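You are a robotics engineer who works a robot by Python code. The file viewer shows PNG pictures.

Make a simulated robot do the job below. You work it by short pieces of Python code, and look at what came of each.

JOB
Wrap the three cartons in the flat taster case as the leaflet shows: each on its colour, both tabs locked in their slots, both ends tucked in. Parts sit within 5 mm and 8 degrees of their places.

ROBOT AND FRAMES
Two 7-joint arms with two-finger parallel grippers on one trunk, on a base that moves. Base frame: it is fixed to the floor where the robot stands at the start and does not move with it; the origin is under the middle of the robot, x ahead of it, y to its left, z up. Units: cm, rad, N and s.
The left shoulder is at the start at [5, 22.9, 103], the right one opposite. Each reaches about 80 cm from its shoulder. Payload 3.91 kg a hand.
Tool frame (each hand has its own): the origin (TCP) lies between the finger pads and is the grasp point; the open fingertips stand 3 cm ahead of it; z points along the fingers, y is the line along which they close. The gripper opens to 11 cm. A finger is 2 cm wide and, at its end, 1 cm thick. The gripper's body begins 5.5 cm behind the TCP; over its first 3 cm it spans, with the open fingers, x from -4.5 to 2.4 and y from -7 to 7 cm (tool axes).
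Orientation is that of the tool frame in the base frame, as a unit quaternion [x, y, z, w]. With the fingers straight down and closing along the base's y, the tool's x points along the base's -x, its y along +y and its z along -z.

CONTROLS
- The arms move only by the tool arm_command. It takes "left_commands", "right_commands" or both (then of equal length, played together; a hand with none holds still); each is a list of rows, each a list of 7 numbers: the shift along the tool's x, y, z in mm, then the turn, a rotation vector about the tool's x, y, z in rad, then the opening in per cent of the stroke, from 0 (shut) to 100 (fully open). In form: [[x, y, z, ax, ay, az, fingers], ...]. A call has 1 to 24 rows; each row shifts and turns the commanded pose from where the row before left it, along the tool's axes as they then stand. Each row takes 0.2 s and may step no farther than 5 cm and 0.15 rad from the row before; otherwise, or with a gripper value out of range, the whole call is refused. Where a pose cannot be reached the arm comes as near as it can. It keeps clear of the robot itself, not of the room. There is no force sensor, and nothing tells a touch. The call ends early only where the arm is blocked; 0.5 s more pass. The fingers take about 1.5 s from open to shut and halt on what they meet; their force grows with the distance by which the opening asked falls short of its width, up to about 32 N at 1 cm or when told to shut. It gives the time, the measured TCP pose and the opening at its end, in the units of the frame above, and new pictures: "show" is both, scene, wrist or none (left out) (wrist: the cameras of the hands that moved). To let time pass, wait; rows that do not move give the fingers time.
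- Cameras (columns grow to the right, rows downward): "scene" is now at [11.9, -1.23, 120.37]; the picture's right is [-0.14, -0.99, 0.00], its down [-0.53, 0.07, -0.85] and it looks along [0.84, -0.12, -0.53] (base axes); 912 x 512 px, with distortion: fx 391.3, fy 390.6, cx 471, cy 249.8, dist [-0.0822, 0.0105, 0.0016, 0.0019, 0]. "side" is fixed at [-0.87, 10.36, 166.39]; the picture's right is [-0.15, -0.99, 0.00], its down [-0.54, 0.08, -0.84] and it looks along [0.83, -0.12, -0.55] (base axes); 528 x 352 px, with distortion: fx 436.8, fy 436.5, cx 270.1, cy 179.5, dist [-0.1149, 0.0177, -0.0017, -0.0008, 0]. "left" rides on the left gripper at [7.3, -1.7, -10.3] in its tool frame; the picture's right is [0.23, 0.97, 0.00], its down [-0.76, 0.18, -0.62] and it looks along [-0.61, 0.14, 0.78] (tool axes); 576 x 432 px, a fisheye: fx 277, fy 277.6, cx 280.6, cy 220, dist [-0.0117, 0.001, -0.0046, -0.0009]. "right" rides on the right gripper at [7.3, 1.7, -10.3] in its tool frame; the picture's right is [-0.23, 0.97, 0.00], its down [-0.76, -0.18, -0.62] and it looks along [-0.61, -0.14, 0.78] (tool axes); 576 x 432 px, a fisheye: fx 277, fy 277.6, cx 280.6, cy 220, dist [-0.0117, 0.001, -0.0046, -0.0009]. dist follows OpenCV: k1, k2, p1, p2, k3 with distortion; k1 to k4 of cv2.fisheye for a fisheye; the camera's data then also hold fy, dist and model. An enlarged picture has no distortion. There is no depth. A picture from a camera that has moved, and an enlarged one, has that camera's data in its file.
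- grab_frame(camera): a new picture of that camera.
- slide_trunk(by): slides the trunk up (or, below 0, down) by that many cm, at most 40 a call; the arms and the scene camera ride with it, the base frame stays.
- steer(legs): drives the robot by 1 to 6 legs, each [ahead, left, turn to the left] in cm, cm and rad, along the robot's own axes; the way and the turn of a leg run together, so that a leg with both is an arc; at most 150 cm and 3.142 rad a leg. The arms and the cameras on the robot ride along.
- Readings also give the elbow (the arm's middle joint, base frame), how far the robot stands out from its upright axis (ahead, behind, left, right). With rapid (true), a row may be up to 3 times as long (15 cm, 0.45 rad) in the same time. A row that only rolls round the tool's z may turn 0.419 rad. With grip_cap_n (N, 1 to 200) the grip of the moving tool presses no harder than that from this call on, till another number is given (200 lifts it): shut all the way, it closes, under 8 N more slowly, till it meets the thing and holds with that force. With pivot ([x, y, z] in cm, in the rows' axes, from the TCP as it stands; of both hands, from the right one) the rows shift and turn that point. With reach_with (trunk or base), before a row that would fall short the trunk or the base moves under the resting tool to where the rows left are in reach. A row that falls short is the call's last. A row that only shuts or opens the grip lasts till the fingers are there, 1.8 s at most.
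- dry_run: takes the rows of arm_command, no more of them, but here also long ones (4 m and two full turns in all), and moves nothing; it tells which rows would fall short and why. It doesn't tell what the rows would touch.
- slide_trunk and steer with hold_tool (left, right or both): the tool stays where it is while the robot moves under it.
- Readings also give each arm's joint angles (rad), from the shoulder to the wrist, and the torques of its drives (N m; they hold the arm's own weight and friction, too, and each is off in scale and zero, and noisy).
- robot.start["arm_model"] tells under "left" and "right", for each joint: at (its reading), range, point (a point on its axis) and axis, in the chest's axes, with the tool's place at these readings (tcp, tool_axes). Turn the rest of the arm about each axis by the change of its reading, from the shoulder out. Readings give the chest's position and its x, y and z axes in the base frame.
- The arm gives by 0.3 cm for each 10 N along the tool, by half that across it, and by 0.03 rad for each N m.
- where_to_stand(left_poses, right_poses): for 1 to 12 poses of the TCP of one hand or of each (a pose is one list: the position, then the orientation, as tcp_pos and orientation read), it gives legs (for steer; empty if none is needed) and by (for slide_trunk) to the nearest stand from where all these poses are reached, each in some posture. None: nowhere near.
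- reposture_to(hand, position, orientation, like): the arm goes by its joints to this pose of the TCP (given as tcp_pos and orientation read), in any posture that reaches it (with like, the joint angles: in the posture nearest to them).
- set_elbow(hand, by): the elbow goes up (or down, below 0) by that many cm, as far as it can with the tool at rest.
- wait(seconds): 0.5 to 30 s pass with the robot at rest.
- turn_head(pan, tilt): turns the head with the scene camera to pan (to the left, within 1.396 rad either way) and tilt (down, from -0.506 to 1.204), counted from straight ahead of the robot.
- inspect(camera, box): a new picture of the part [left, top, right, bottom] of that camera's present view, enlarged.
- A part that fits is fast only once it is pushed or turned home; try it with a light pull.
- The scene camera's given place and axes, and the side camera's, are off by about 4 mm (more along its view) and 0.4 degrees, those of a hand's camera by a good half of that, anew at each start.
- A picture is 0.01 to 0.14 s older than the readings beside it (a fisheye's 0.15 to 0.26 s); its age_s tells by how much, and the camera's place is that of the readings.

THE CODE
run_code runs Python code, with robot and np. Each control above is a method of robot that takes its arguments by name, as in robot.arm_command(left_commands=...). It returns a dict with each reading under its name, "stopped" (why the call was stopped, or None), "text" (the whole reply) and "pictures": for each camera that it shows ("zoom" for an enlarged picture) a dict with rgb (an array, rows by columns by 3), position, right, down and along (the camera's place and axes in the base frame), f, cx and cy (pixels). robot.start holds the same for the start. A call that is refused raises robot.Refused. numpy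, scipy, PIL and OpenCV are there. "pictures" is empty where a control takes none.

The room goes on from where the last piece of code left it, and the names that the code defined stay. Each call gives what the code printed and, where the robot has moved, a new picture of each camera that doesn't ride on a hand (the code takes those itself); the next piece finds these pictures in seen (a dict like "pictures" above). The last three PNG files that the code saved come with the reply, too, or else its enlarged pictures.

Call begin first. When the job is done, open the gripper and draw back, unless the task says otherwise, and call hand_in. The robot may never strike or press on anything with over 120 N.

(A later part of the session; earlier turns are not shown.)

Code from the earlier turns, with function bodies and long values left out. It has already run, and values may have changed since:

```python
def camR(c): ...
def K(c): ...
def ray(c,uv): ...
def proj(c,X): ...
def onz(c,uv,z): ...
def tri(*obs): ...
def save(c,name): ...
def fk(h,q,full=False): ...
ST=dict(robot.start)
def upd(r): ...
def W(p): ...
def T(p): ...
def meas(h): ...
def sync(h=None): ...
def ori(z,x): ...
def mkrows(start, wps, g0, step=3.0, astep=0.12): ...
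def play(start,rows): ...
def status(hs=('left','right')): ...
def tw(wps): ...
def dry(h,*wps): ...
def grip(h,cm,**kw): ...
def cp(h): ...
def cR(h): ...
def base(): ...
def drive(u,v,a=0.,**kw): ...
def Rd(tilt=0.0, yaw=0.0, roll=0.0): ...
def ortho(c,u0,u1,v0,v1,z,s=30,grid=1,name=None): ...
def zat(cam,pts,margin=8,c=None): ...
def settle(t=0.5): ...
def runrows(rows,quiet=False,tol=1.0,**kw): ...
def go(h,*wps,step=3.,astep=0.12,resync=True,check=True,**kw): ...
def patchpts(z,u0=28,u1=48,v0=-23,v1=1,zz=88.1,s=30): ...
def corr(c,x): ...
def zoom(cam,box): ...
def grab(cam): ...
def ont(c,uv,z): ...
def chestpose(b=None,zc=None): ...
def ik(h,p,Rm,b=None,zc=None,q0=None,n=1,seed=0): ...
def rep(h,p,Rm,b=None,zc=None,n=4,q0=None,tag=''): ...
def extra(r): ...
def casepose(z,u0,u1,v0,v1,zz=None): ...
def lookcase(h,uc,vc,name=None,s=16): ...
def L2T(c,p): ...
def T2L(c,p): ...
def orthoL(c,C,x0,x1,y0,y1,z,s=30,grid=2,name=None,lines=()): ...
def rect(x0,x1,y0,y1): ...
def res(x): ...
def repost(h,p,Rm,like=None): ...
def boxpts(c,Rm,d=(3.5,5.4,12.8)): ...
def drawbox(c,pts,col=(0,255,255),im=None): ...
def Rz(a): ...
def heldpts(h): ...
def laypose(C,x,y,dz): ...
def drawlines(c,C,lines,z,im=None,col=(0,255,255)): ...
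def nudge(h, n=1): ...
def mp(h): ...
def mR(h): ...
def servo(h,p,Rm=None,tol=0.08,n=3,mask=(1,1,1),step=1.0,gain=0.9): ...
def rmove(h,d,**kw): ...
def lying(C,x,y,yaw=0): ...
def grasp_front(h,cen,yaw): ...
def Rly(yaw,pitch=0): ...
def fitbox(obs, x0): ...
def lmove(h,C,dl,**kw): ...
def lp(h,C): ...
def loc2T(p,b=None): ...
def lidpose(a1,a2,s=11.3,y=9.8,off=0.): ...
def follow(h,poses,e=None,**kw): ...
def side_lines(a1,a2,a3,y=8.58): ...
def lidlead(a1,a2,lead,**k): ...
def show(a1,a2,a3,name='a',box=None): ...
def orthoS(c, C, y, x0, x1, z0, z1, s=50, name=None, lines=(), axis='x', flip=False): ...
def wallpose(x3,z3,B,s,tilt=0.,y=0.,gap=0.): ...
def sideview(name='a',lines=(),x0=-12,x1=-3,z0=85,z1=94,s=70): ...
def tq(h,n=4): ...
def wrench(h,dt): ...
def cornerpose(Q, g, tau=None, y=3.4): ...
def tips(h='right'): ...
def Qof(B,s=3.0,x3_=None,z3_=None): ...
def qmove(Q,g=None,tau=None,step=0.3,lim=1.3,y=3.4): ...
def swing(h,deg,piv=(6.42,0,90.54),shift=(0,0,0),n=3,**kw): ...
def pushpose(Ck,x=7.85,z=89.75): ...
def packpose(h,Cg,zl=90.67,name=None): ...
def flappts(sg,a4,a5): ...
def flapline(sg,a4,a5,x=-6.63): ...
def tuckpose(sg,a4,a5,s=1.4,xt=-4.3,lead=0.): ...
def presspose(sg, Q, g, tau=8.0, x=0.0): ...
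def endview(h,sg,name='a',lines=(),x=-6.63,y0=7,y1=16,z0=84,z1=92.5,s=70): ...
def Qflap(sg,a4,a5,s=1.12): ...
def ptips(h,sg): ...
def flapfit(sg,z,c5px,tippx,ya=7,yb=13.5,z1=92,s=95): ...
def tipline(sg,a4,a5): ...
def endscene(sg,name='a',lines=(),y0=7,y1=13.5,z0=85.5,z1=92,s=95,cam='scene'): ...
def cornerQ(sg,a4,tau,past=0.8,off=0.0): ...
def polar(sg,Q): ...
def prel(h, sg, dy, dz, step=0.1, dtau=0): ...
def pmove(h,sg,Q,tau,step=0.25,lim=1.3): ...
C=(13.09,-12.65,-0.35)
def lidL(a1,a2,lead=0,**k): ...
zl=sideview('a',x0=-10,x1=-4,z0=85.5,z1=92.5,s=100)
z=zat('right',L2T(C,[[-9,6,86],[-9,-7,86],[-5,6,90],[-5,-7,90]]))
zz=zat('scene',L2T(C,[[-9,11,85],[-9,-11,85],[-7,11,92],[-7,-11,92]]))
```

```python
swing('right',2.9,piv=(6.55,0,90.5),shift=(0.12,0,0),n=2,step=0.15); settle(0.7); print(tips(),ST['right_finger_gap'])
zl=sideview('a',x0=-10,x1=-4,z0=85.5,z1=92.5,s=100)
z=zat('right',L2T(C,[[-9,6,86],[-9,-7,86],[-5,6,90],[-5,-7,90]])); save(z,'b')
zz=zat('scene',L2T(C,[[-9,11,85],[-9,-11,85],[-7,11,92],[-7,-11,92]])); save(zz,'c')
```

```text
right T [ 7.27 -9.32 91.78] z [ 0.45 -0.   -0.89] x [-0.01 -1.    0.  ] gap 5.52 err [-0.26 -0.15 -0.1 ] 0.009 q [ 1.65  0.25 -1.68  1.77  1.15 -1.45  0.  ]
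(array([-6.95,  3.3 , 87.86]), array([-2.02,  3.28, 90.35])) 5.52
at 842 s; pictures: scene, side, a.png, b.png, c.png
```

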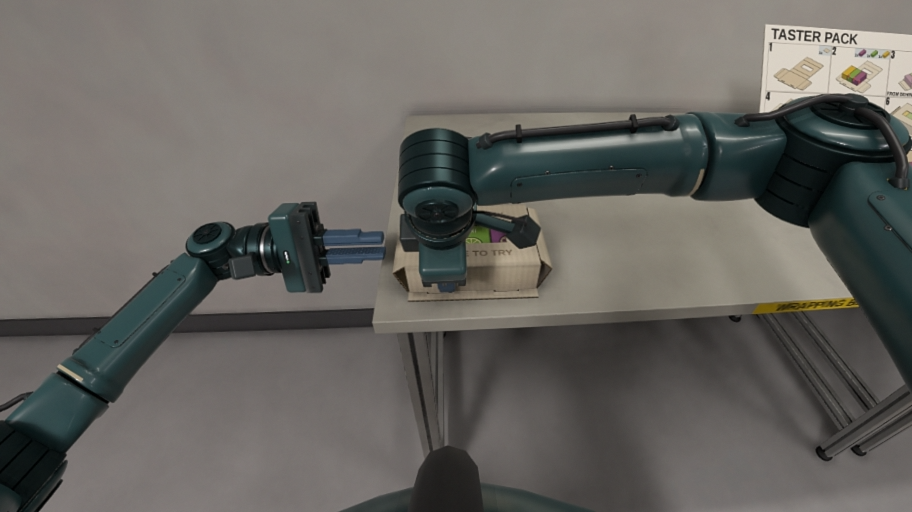

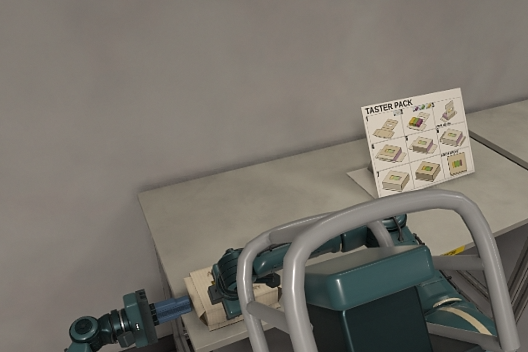

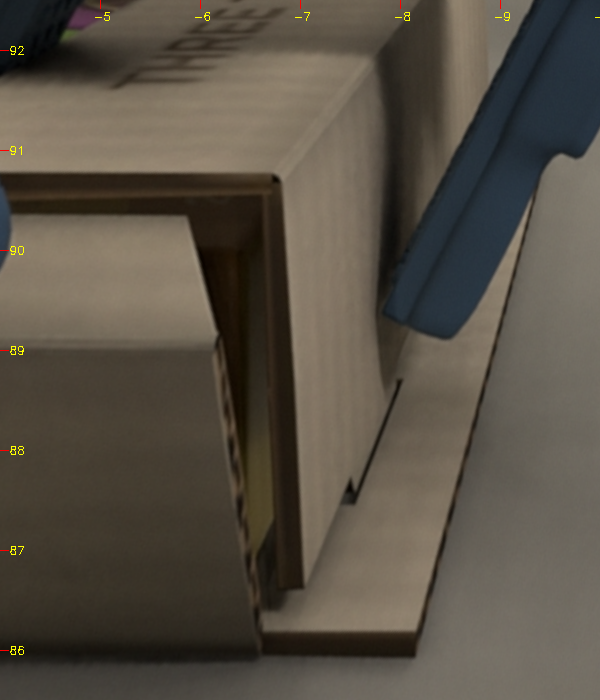

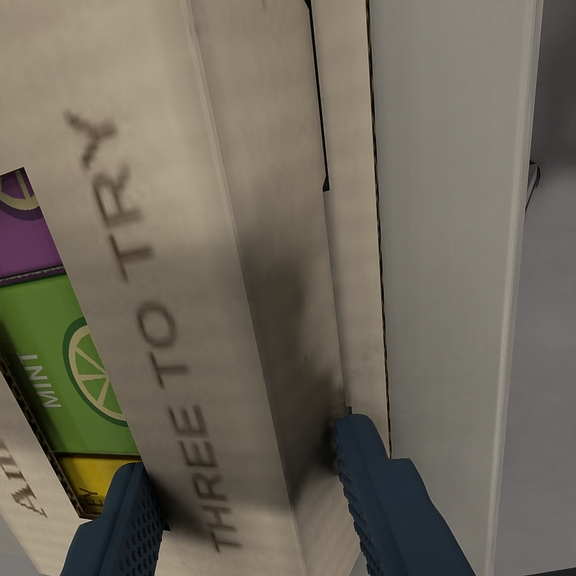

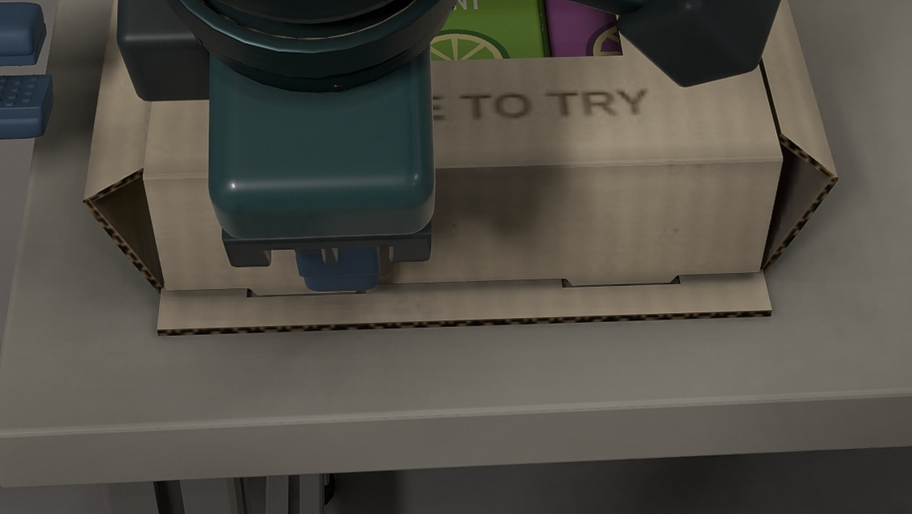

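```python
lmove('right',C,[0.0,0,-0.45],step=0.1,tol=1.6); settle(0.7); print(tips(),ST['right_finger_gap'],ST['right_joint torques'])
zl=sideview('a',x0=-10,x1=-4,z0=85.5,z1=92.5,s=100)
z=zat('right',L2T(C,[[-9,6,86],[-9,-7,86],[-5,6,90],[-5,-7,90]])); save(z,'b')
zz=zat('scene',L2T(C,[[-9,11,85],[-9,-11,85],[-7,11,92],[-7,-11,92]])); save(zz,'c')
```

```text
right T [ 7.24 -9.32 91.54] z [ 0.45 -0.   -0.89] x [-0.01 -1.   -0.  ] gap 5.55 err [-0.3  -0.15  0.11] 0.006 q [ 1.64  0.25 -1.69  1.77  1.15 -1.45  0.01]
(array([-6.96,  3.29, 87.57]), array([-2.04,  3.28, 90.08])) 5.53 [10.69, 0.81, 5.47, -0.47, -0.94, -0.13, -0.12]
at 844 s; pictures: scene, side, a.png, b.png, c.png
```

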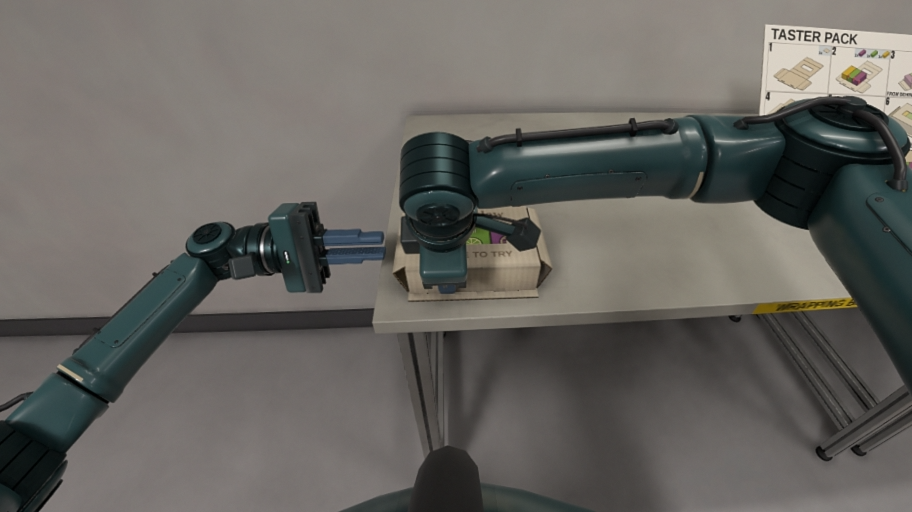

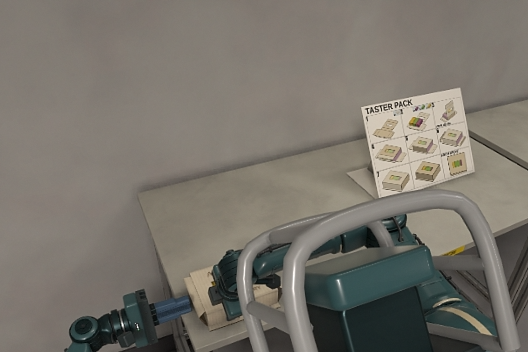

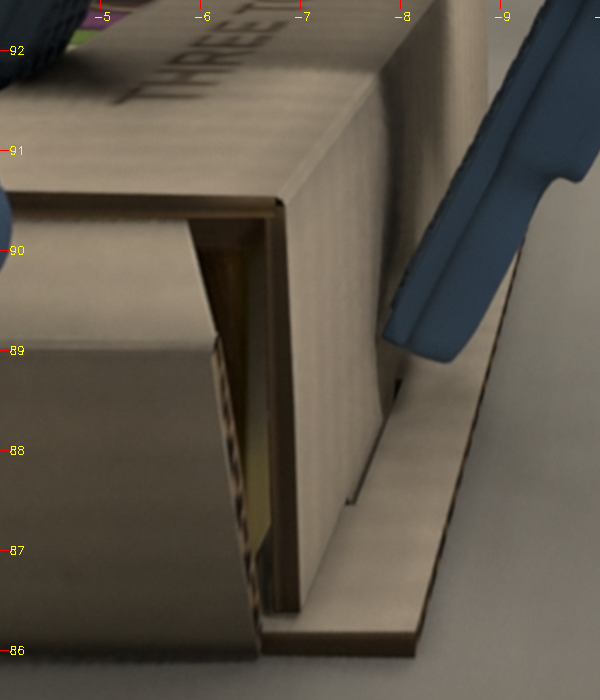

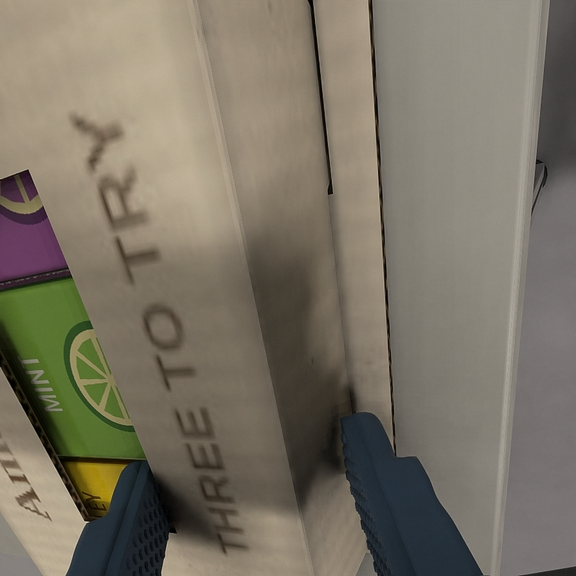

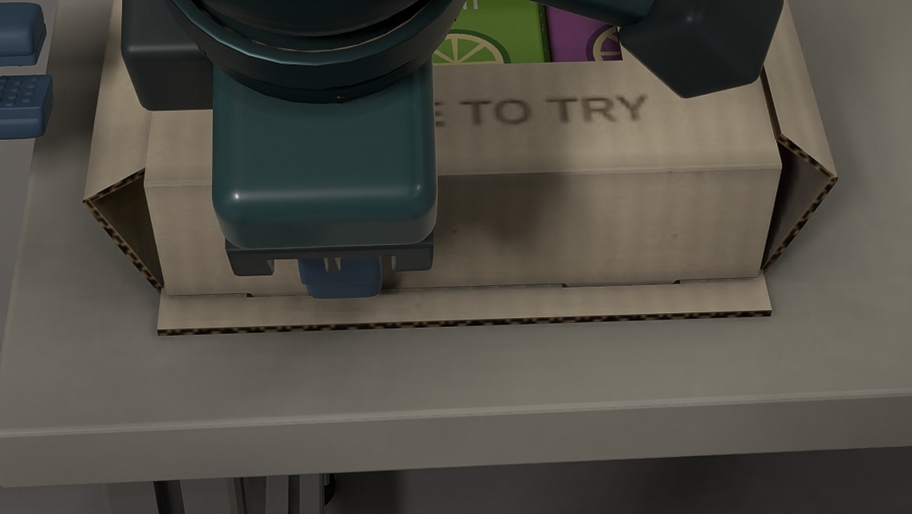

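```python
grip('left',0,grip_cap_n=15,quiet=True)
a_=np.radians(55); tL=np.array([0,-np.sin(a_),-np.cos(a_)]); RLp=Rz(C[2])@ori(tL,[-1,0,0]); cdown=np.array([0,np.cos(a_),-np.sin(a_)])
def lpress(z,y=7.6,x=-5.4): return L2T(C,np.array([x,y,z])-cdown*1.0-tL*3),RLp
go('left',(cp('left')+np.array([0,0,2.5]),cR('left')),lpress(93.5,9.5),lpress(91.6),step=1.0); servo('left',*lpress(91.2),tol=0.1,n=2); settle()
t0=np.array(ST['left_joint torques'])
for i in range(7):
    lmove('left',C,[0,0,-0.2],step=0.1,quiet=True); F=wrench('left',np.array(ST['left_joint torques'])-t0); print(lp('left',C)+tL*3+cdown,F,cp('left')-mp('left'))
    if F[2]<-4.5: break
settle(); sideview('a',x0=-10,x1=-3,z0=85.5,z1=93.5,s=80)
zz=zat('scene',L2T(C,[[-9,13,85],[-9,-11,85],[-7,13,92],[-7,-11,92]])); save(zz,'c')
```

```text
left T [ 7.82 -2.94 94.04] z [-0.   -0.82 -0.57] x [-1.    0.01 -0.  ] gap 0.03 err [ 0.07  0.19 -0.1 ] 0.002 q [ 1.02  0.72 -0.95  1.69  1.87 -1.15  0.73]
left servo err [-0.04 -0.01  0.02]
[-5.41  7.46 91.05] [ 0.18 -1.78 -0.69] [-0.05 -0.03  0.08]
[-5.46  7.48 90.96] [-0.71  0.3  -0.29] [ 0.   -0.06 -0.03]
[-5.34  7.4  90.68] [-0.59 -0.71 -0.11] [-0.12  0.03  0.05]
[-5.46  7.55 90.7 ] [-0.55  0.7  -2.65] [-0.01 -0.12 -0.17]
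[-5.5   7.51 90.62] [ 3.04 -3.92 -6.41] [ 0.04 -0.08 -0.29]
at 852 s; pictures: scene, side, a.png, c.png
```

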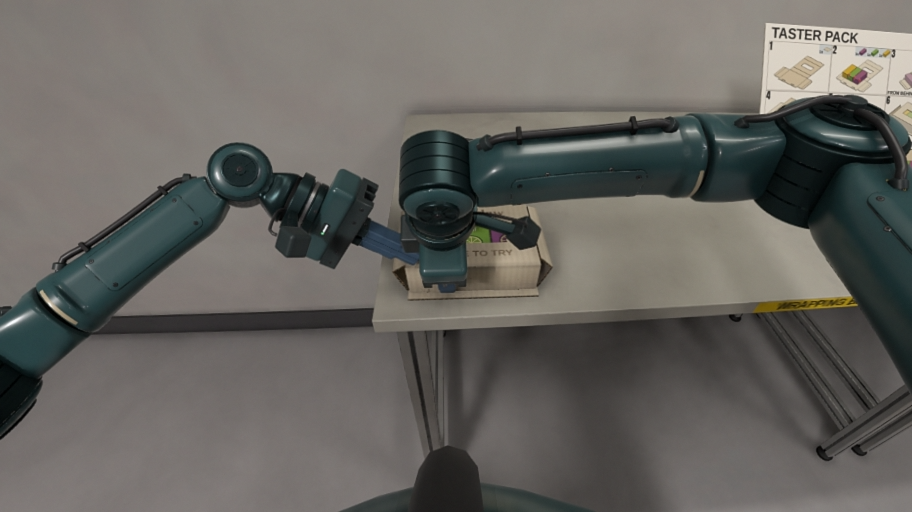

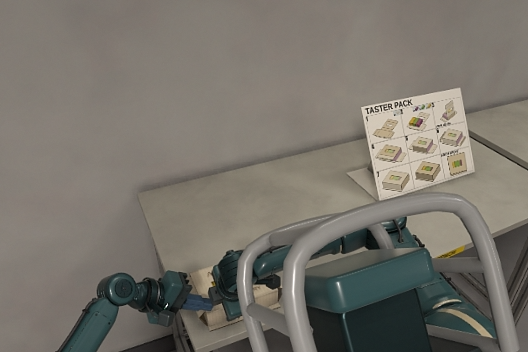

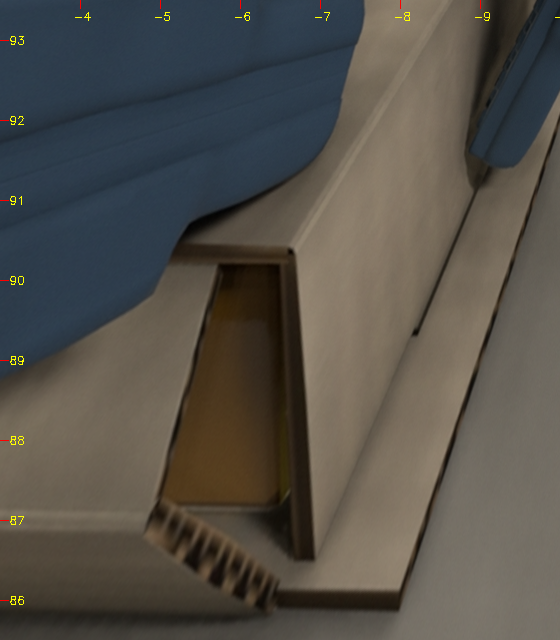

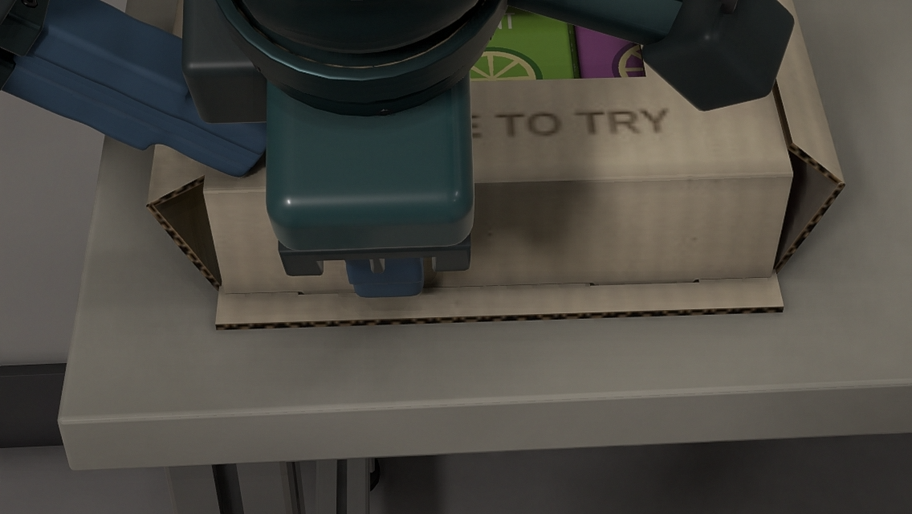

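```python
lmove('right',C,[0,0,0.15],step=0.1,tol=1.6,quiet=True); grip('right',6.4,tol=1.6); settle(1.0); print(tips())
t=mR('right')[:,2]; rmove('right',-t*2+[0,0,0.5],step=0.5,quiet=True); rmove('right',-t*3+[0,0,3],step=1.5); settle(0.5)
sideview('a',x0=-10,x1=-3,z0=85.5,z1=93.5,s=70)
lmove('left',C,[0,0,0.7],step=0.1,quiet=True); settle(1.5); lmove('left',C,[0,0.5,1.5],step=0.3); settle(2.0); sideview('b',x0=-10,x1=-3,z0=85.5,z1=93.5,s=70)
zz=zat('scene',L2T(C,[[-9,13,85],[-9,-11,85],[-7,13,92],[-7,-11,92]])); save(zz,'c')
```

```text
right T [ 7.22 -9.34 91.54] z [ 0.45 -0.01 -0.89] x [-0.01 -1.    0.  ] gap 6.45 err [-0.31 -0.17 -0.04] 0.007 q [ 1.65  0.25 -1.68  1.77  1.15 -1.46  0.01]
(array([-7.4 ,  3.28, 87.4 ]), array([-1.65,  3.26, 90.33]))
right T [ 5.04 -9.25 99.37] z [ 0.45 -0.01 -0.89] x [-0.01 -1.    0.  ] gap 6.45 err [-0.23 -0.11 -0.17] 0.007 q [ 1.78  0.26 -1.57  1.83  1.31 -1.57  0.  ]
left T [ 7.88 -2.69 95.11] z [-0.01 -0.82 -0.57] x [-1.    0.01  0.  ] gap 0.03 err [0.19 0.11 0.04] 0.002 q [ 1.04  0.73 -0.95  1.7   1.89 -1.15  0.74]
at 865 s; pictures: scene, side, a.png, b.png, c.png
```

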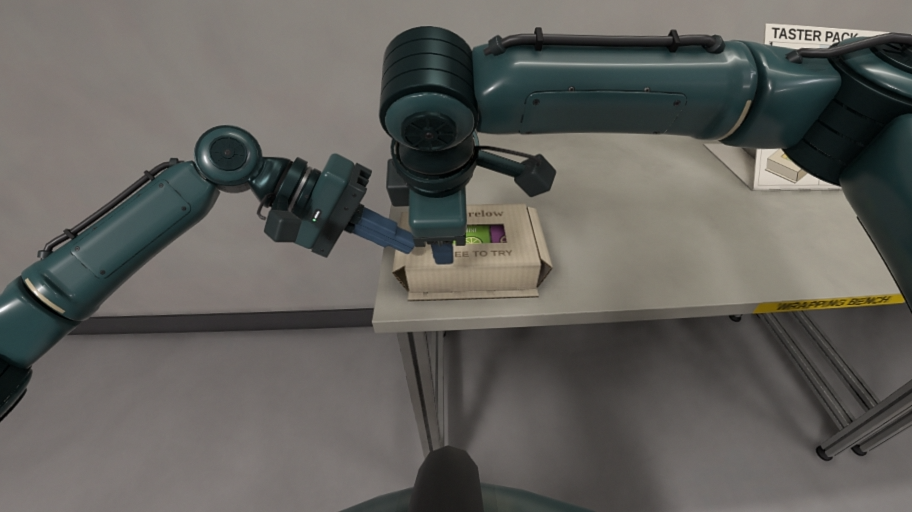

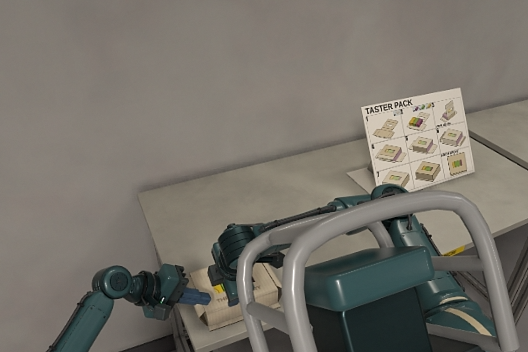

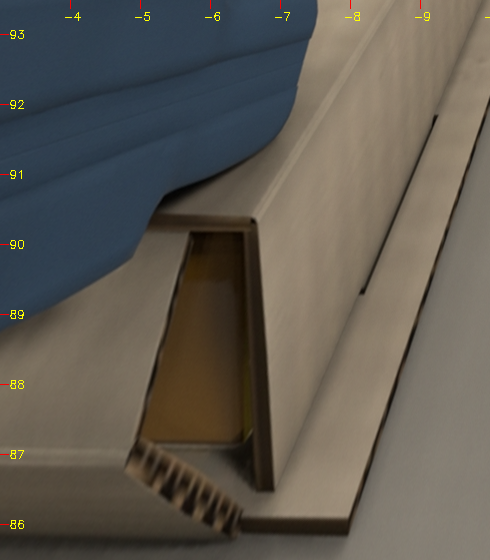

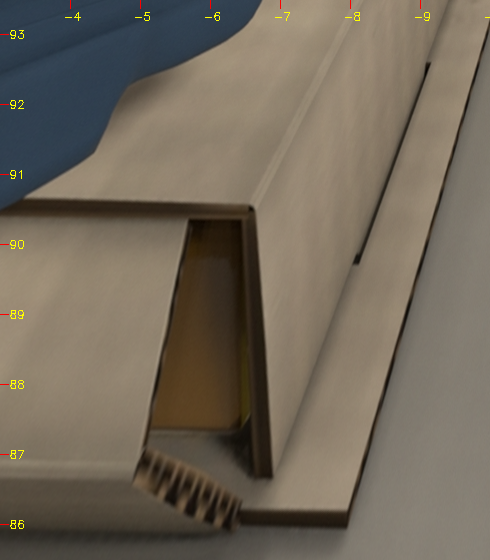

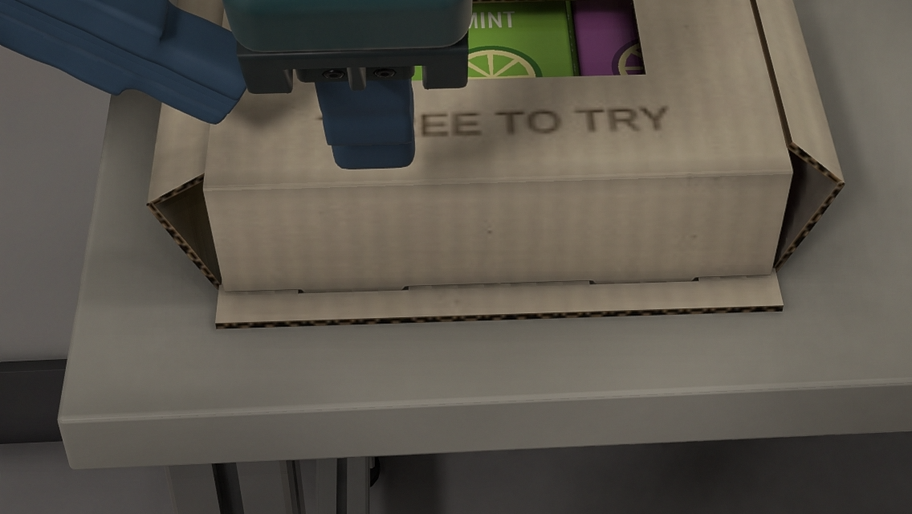

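```python
go('left',(mp('left')+np.array([0,5,6]),mR('left')),(np.array([10.,14,104]),Rd(0,0,0),100*9/11),quiet=True)
go('right',(mp('right')+np.array([0,0,5]),mR('right')),(L2T(C,[0.,-8.5,104]),Rd(0,0,0),100*8/11),quiet=True)
drive(-40.5,-3.9,0)
go('right',(L2T(C,[0.,-2.5,103]),Rd(0,0,0)),quiet=True); settle(0.7)
Cn,z=packpose('right',C,name='a')
z=endscene(1,'b',[tipline(1,60,84)],y1=14,z1=94,z0=84.5,s=80); print(T2L(C,T(z['position'])))
```

```text
base [-40.77  -3.88  -0.01] chest [-40.84  -3.79 109.69]
window 9.52 4.15 pose [ 13.37 -12.74  -0.73]
[-42.85   8.16 125.23]
at 875 s; pictures: scene, side, a.png, b.png
```

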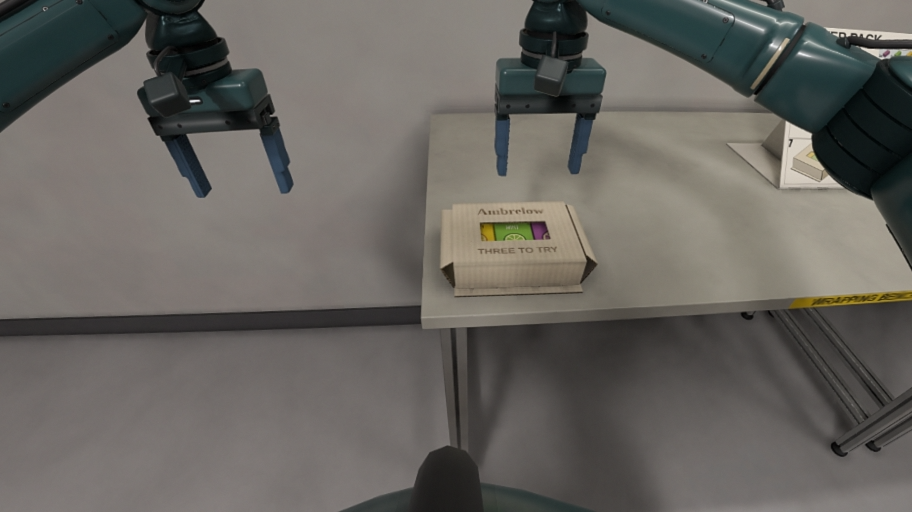

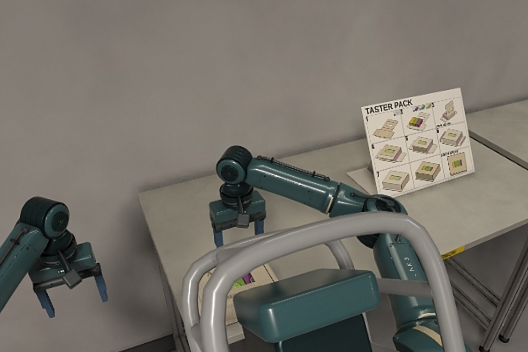

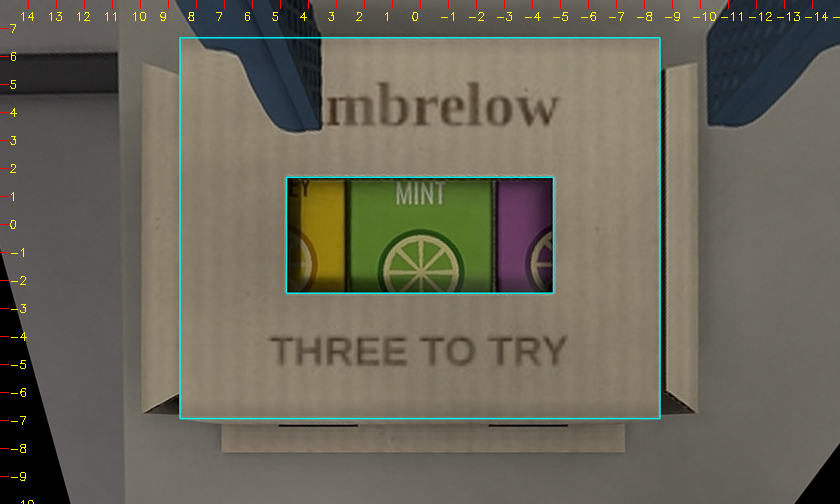

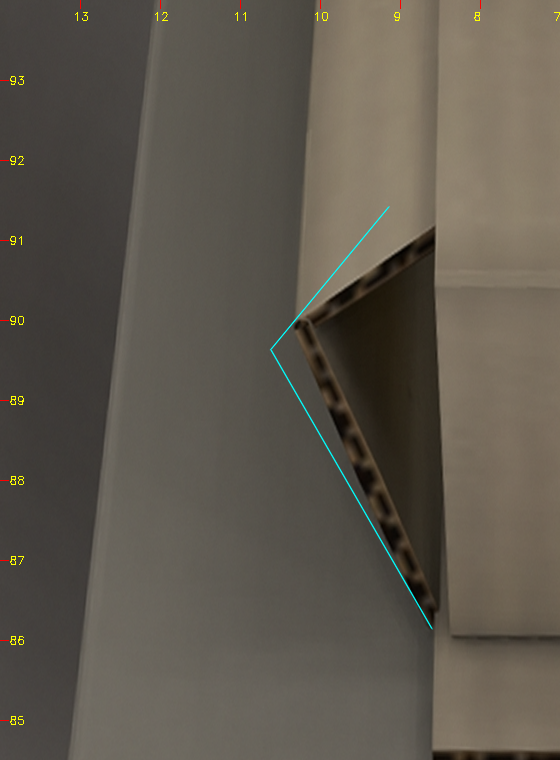

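```python
C=(13.25,-12.73,-0.7); XP=0.
a_=np.radians(20); tR=np.array([0,np.sin(a_),-np.cos(a_)]); RH=Rz(C[2])@ori(tR,[0,-1,0])
go('right',(L2T(C,[0.3,-9,101]),Rd(0,90,0)),(L2T(C,[0.3,-7.0,96]),RH),step=2); servo('right',L2T(C,[0.3,-7.0,94.3]),RH,tol=0.1,n=2); settle()
t0=np.array(ST['right_joint torques'])
for i in range(8):
    lmove('right',C,[0,0,-0.17],step=0.1,quiet=True); F=wrench('right',np.array(ST['right_joint torques'])-t0); print(lp('right',C),F,cp('right')-mp('right'))
    if F[2]<-4.5: break
g=ST['left_finger_gap']
go('left',presspose(1,np.array([12.,95.]),g,14),presspose(1,np.array([11.2,91.]),g,14),step=1.5)
pmove('left',1,cornerQ(1,66,14,past=0.7,off=0.5),14,step=0.4); settle(0.5)
z=endscene(1,'a',[tipline(1,66,102)],y1=14,z1=97,z0=84.5,s=70)
```

```text
right T [ 13.57 -19.58  96.04] z [ 0.01  0.34 -0.94] x [-0.01 -0.94 -0.34] gap 8.04 err [0.11 0.15 0.04] 0.004 q [ 1.49  0.64 -1.29  1.38  1.72 -1.54 -0.83]
right servo err [ 0.01 -0.05 -0.03]
[ 0.32 -7.09 94.19] [-0.5  -0.33 -0.42] [-0.21 -0.06 -0.15]
[ 0.17 -6.93 93.9 ] [-0.27 -0.5  -0.28] [-0.07 -0.22 -0.03]
[ 0.15 -6.95 93.89] [-2.73 -0.63 -3.3 ] [-0.04 -0.2  -0.19]
[ 0.16 -6.96 93.88] [ 0.82  0.92 -5.63] [-0.05 -0.2  -0.35]
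left T [13.   -5.22 95.1 ] z [-0.   -0.24 -0.97] x [-1.    0.01 -0.  ] gap 9.04 err [-0.34 -0.03  0.1 ] 0.004 q [ 1.56  0.2  -1.42  1.18  1.64 -1.5   0.98]
Q [ 0.35 10.86 88.87] aim [10.69 88.99] inner [ 2.08 91.03] lag [-0.01 -0.11  0.04] gap 9.04
at 890 s; pictures: scene, side, a.png
```

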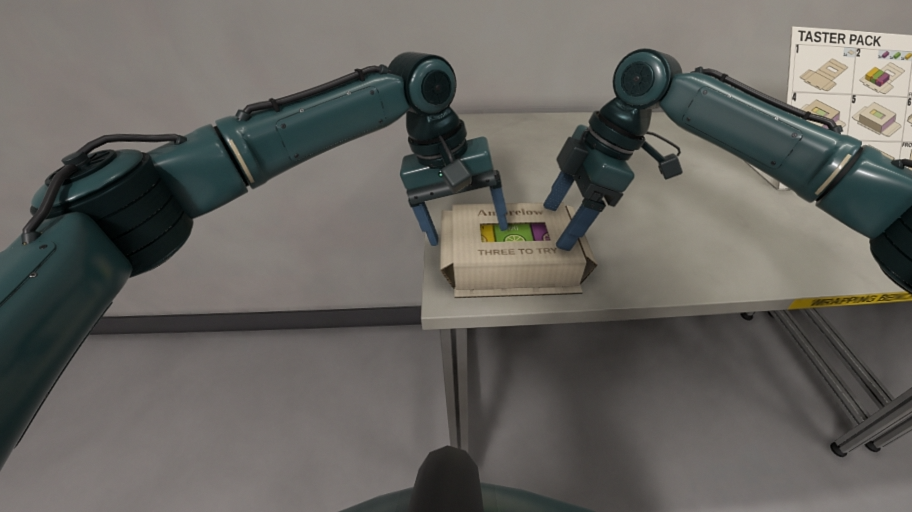

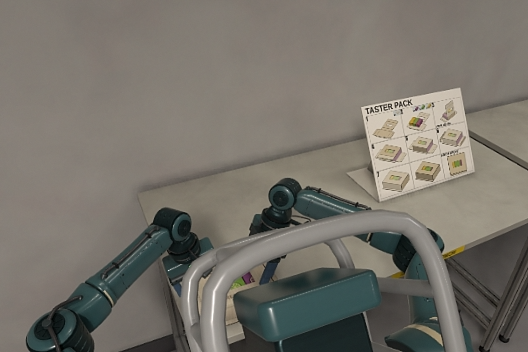

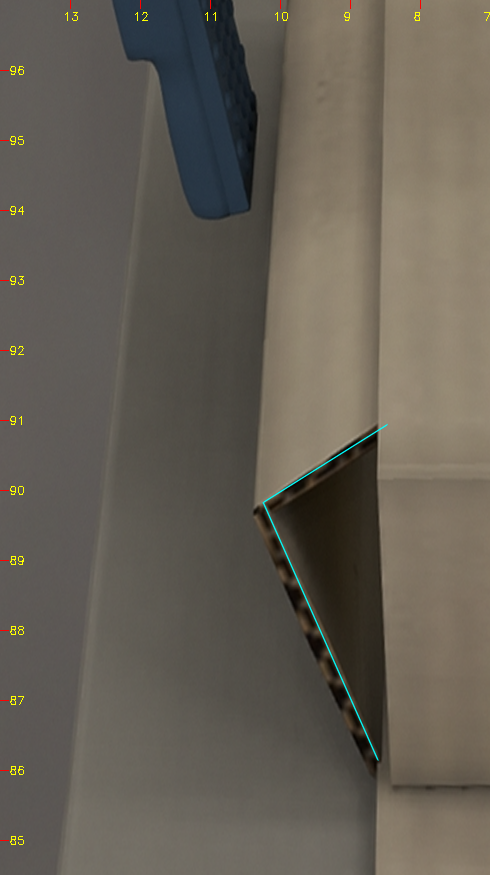

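```python
for a4,tau in [(66,14),(71,14),(75,13)]:
    pmove('left',1,cornerQ(1,a4,tau,past=0.6),tau,step=0.12)
settle(0.5)
z=endscene(1,'a',[tipline(1,75,100)],y1=14,z1=97,z0=84.5,s=70)
zz=zat('scene',L2T(C,[[-9,11,85],[-9,-11,85],[-7,11,92],[-7,-11,92]])); save(zz,'b')
```

```text
Q [-0.15 10.12 89.28] aim [10.23 89.21] inner [ 1.34 91.41] lag [ 0.14 -0.01 -0.  ] gap 9.03
Q [-0.03  9.89 89.36] aim [ 9.9  89.33] inner [ 1.1  91.49] lag [ 0.15  0.04 -0.01] gap 9.04
Q [-0.07  9.68 89.37] aim [ 9.64 89.42] inner [ 0.88 91.4 ] lag [ 0.23 -0.    0.04] gap 9.03
at 894 s; pictures: scene, side, a.png, b.png
```

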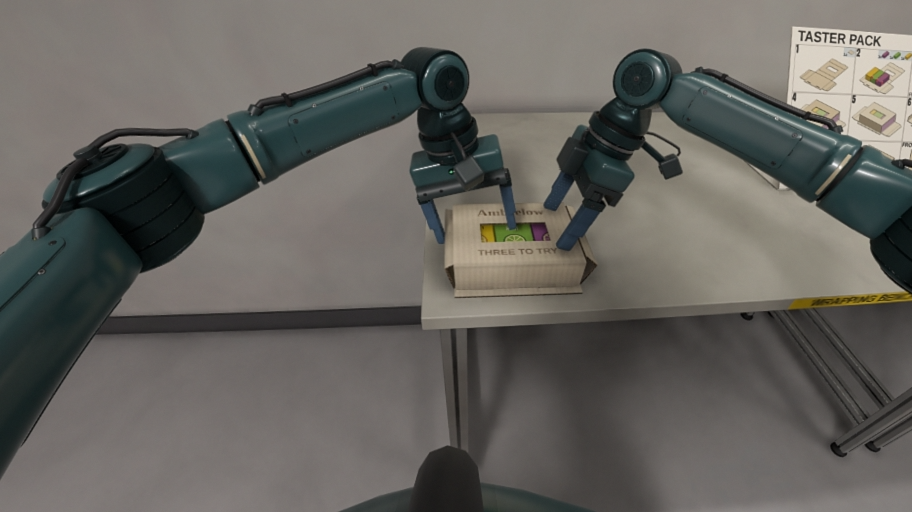

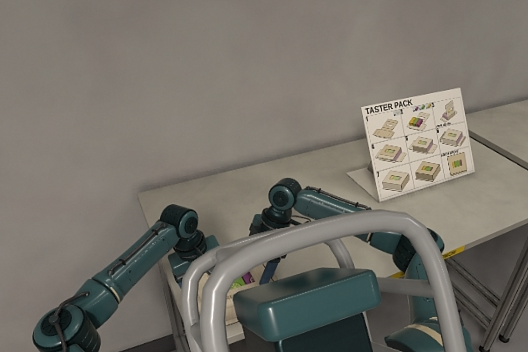

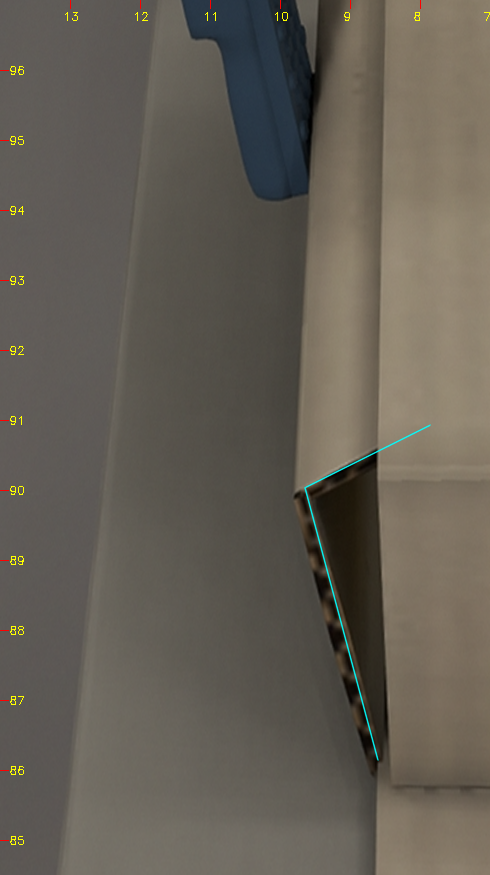

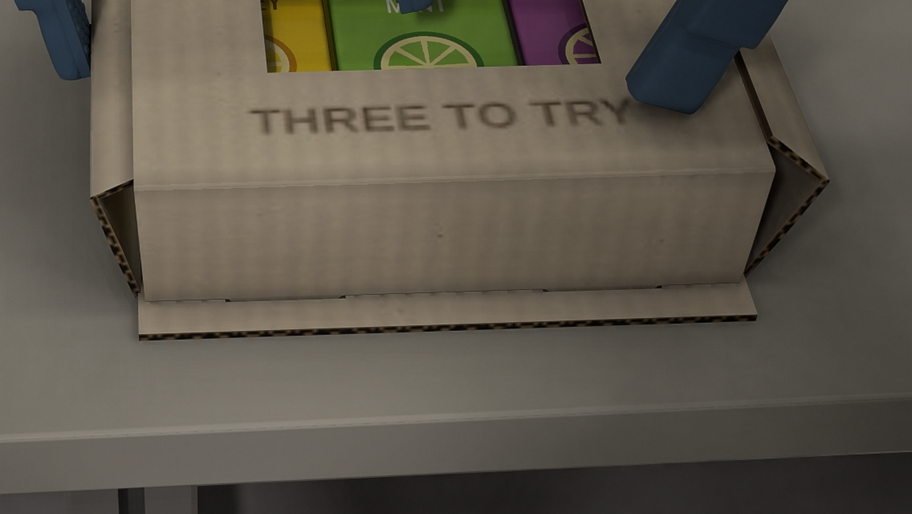

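```python
pmove('left',1,np.array([9.25,89.6]),11,step=0.12)
pmove('left',1,np.array([8.85,89.7]),10,step=0.1); settle(0.5)
z=endscene(1,'a',[tipline(1,90,90)],y1=14,z1=97,z0=84.5,s=70)
zz=zat('scene',L2T(C,[[-9,11,85],[-9,-11,85],[-7,11,92],[-7,-11,92]])); save(zz,'b'); status()
```

```text
Q [ 0.07  9.48 89.51] aim [ 9.25 89.6 ] inner [ 0.57 91.22] lag [ 0.14 -0.2   0.14] gap 9.07
Q [ 0.19  8.77 89.85] aim [ 8.85 89.7 ] inner [-0.19 91.38] lag [-0.07 -0.09  0.01] gap 9.09
left T [13.51 -7.95 93.59] z [-0.   -0.17 -0.99] x [-1.    0.01  0.  ] gap 9.07 err [0.06 0.08 0.01] 0.006 q [ 1.55  0.07 -1.45  1.05  1.59 -1.53  0.98]
right T [ 13.31 -19.69  93.86] z [ 0.01  0.34 -0.94] x [-0.01 -0.94 -0.34] gap 8.03 err [0.04 0.19 0.33] 0.004 q [ 1.46  0.66 -1.33  1.4   1.71 -1.48 -0.84]
at 897 s; pictures: scene, side, a.png, b.png
```

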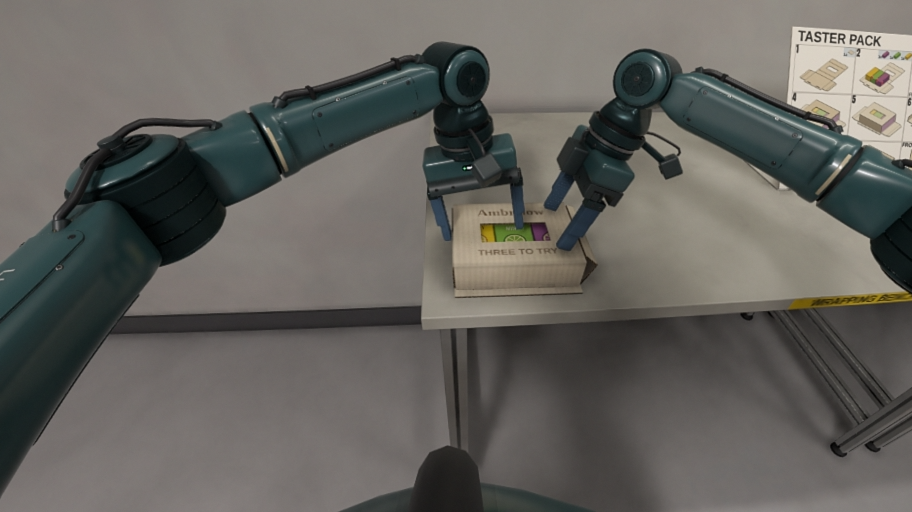

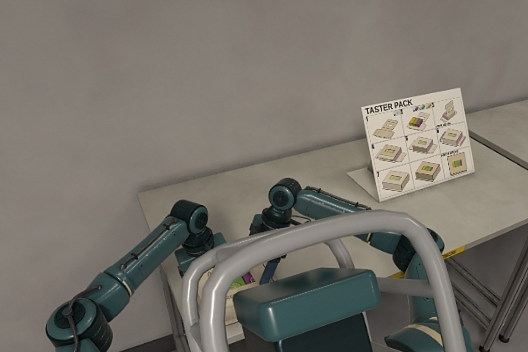

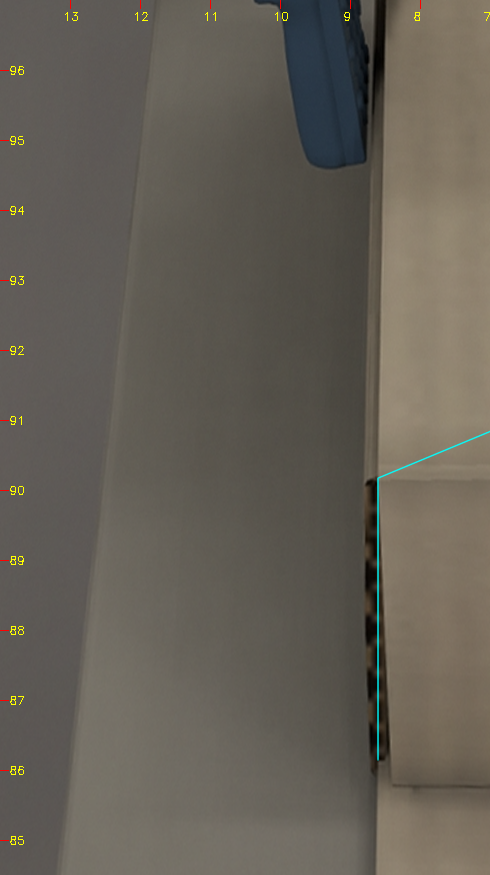

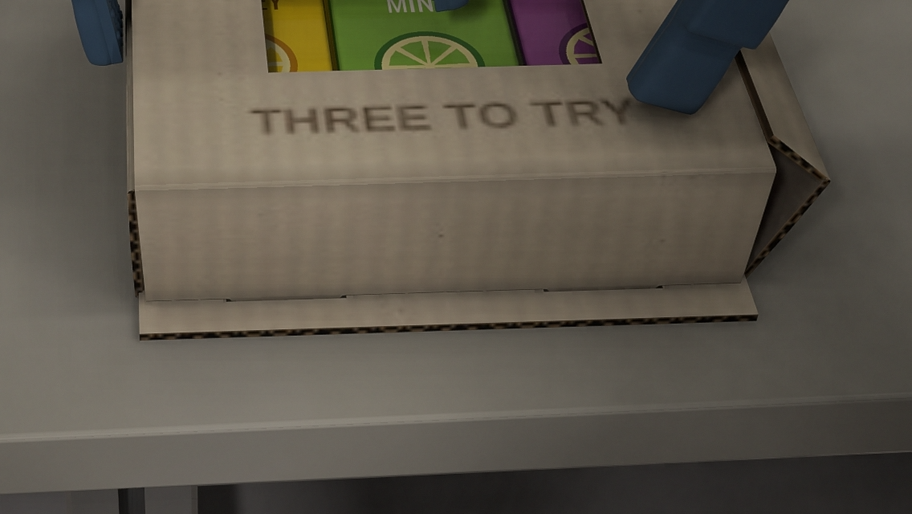

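```python
prel('left',1,0.2,-0.05,step=0.07)
prel('left',1,-0.8,0.0,step=0.1)
prel('left',1,-0.8,0.0,step=0.3)
z=endscene(1,'a',[tipline(1,90,90)],y1=14,z1=97,z0=84.5,s=70)
lmove('right',C,[0,0,0.7],step=0.1,quiet=True); lmove('right',C,[0,0,2],step=0.5,quiet=True); settle(1.0)
z=endscene(1,'b',[tipline(1,90,90)],y1=14,z1=97,z0=84.5,s=70)
zz=zat('scene',L2T(C,[[-9,11,85],[-9,-11,85],[-7,11,92],[-7,-11,92]])); save(zz,'c'); status()
```

```text
Q [ 0.12  8.55 89.69] [ 3.55 90.85] inner [-0.39 91.2 ] lag [-0.01 -0.08  0.13] gap 9.06
Q [ 0.06  9.14 89.92] [ 3.82 81.87] inner [ 0.24 91.46] lag [ 0.07  0.1  -0.12] gap 9.03
Q [ 0.03  9.97 89.96] [ 4.06 70.3 ] inner [ 1.07 91.5 ] lag [ 0.09  0.07 -0.16] gap 9.03
left T [13.4  -6.72 93.67] z [-0.   -0.17 -0.99] x [-1.    0.01  0.  ] gap 9.03 err [-0.07 -0.08  0.14] 0.004 q [ 1.55  0.11 -1.44  1.1   1.59 -1.53  0.98]
right T [ 13.34 -19.76  96.17] z [ 0.01  0.34 -0.94] x [-0.01 -0.94 -0.34] gap 8.06 err [ 0.07  0.12 -0.06] 0.004 q [ 1.49  0.65 -1.31  1.39  1.73 -1.53 -0.82]
at 906 s; pictures: scene, side, a.png, b.png, c.png
```

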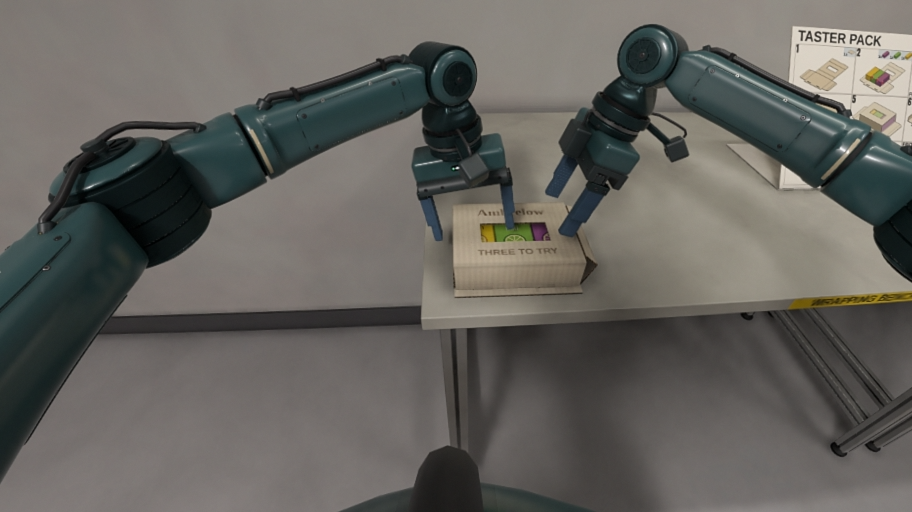

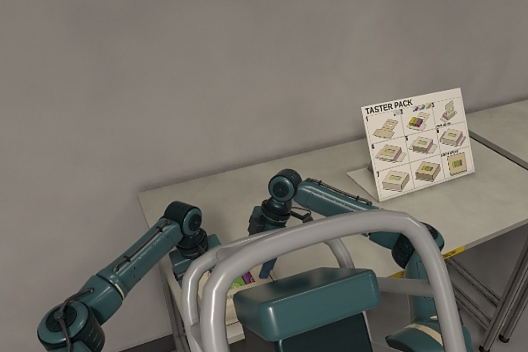

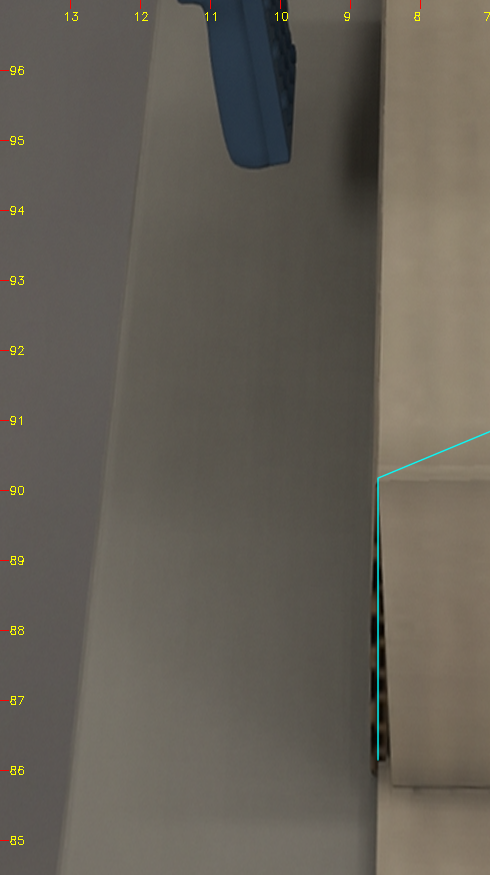

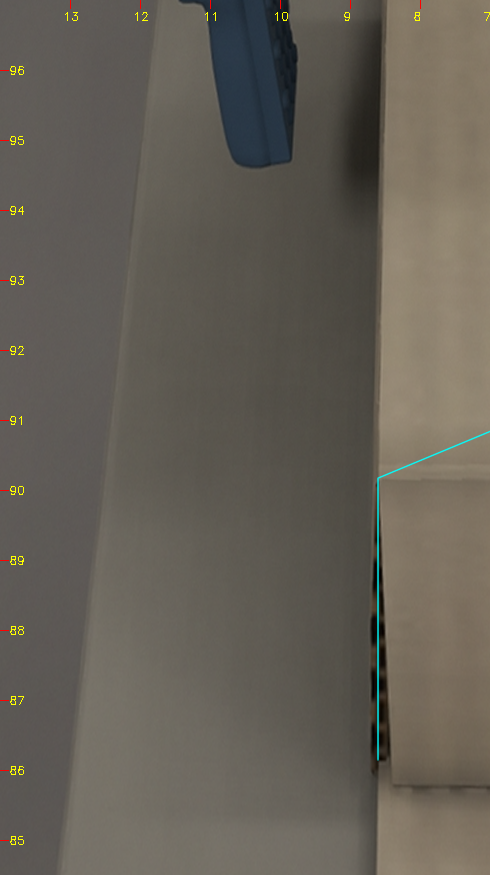

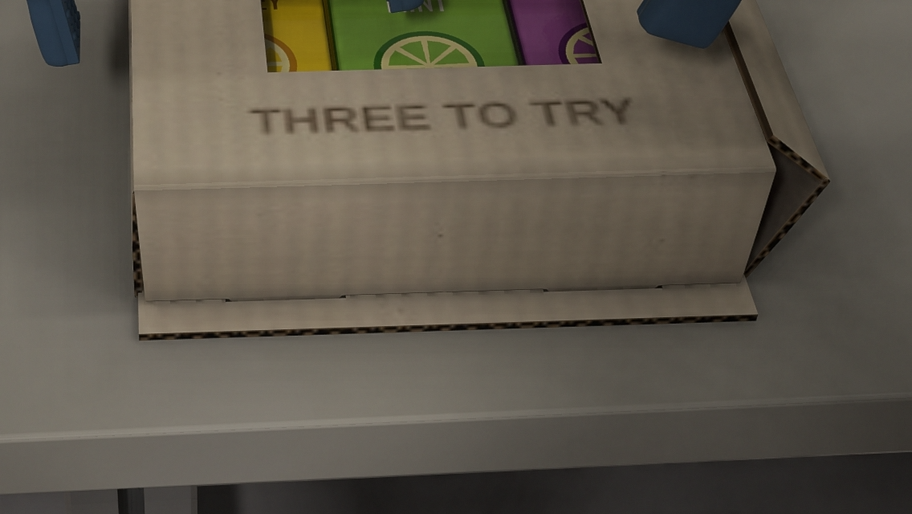

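```python
go('left',(mp('left')+np.array([0,1.0,0]),mR('left')),(mp('left')+np.array([0,2,8]),mR('left')),step=1.5,quiet=True)
go('right',(mp('right')+np.array([0,-2,7]),mR('right')),step=2,quiet=True)
go('left',(np.array([13.,4.,102]),Rd(0,0,0)),(np.array([13.,12.,102]),Rd(0,-90,0),100*10/11),quiet=True)
go('right',(np.array([13.,-22.,103]),Rd(0,90,0)),(np.array([13.,-16.,103]),Rd(0,0,0),100*10/11),quiet=True)
drive(-40.5,-20.3,0); settle(0.5); sync()
go('left',(L2T(C,[0.,16,102]),Rd(0,-90,0)),quiet=True)
go('right',(L2T(C,[0.,-3,103]),Rd(0,0,0)),quiet=True); settle(0.7)
Cn,z=packpose('right',C,name='a')
z=endscene(-1,'b',[tipline(-1,63,84)],y1=14,z1=94,z0=84.5,s=80); print(T2L(C,T(z['position'])))
```

```text
base [-40.63 -20.3    0.  ] chest [-40.63 -20.13 109.35]
window 9.5 4.15 pose [ 13.34 -12.82  -0.7 ]
[-42.53  -8.2  124.92]
at 924 s; pictures: scene, side, a.png, b.png
```

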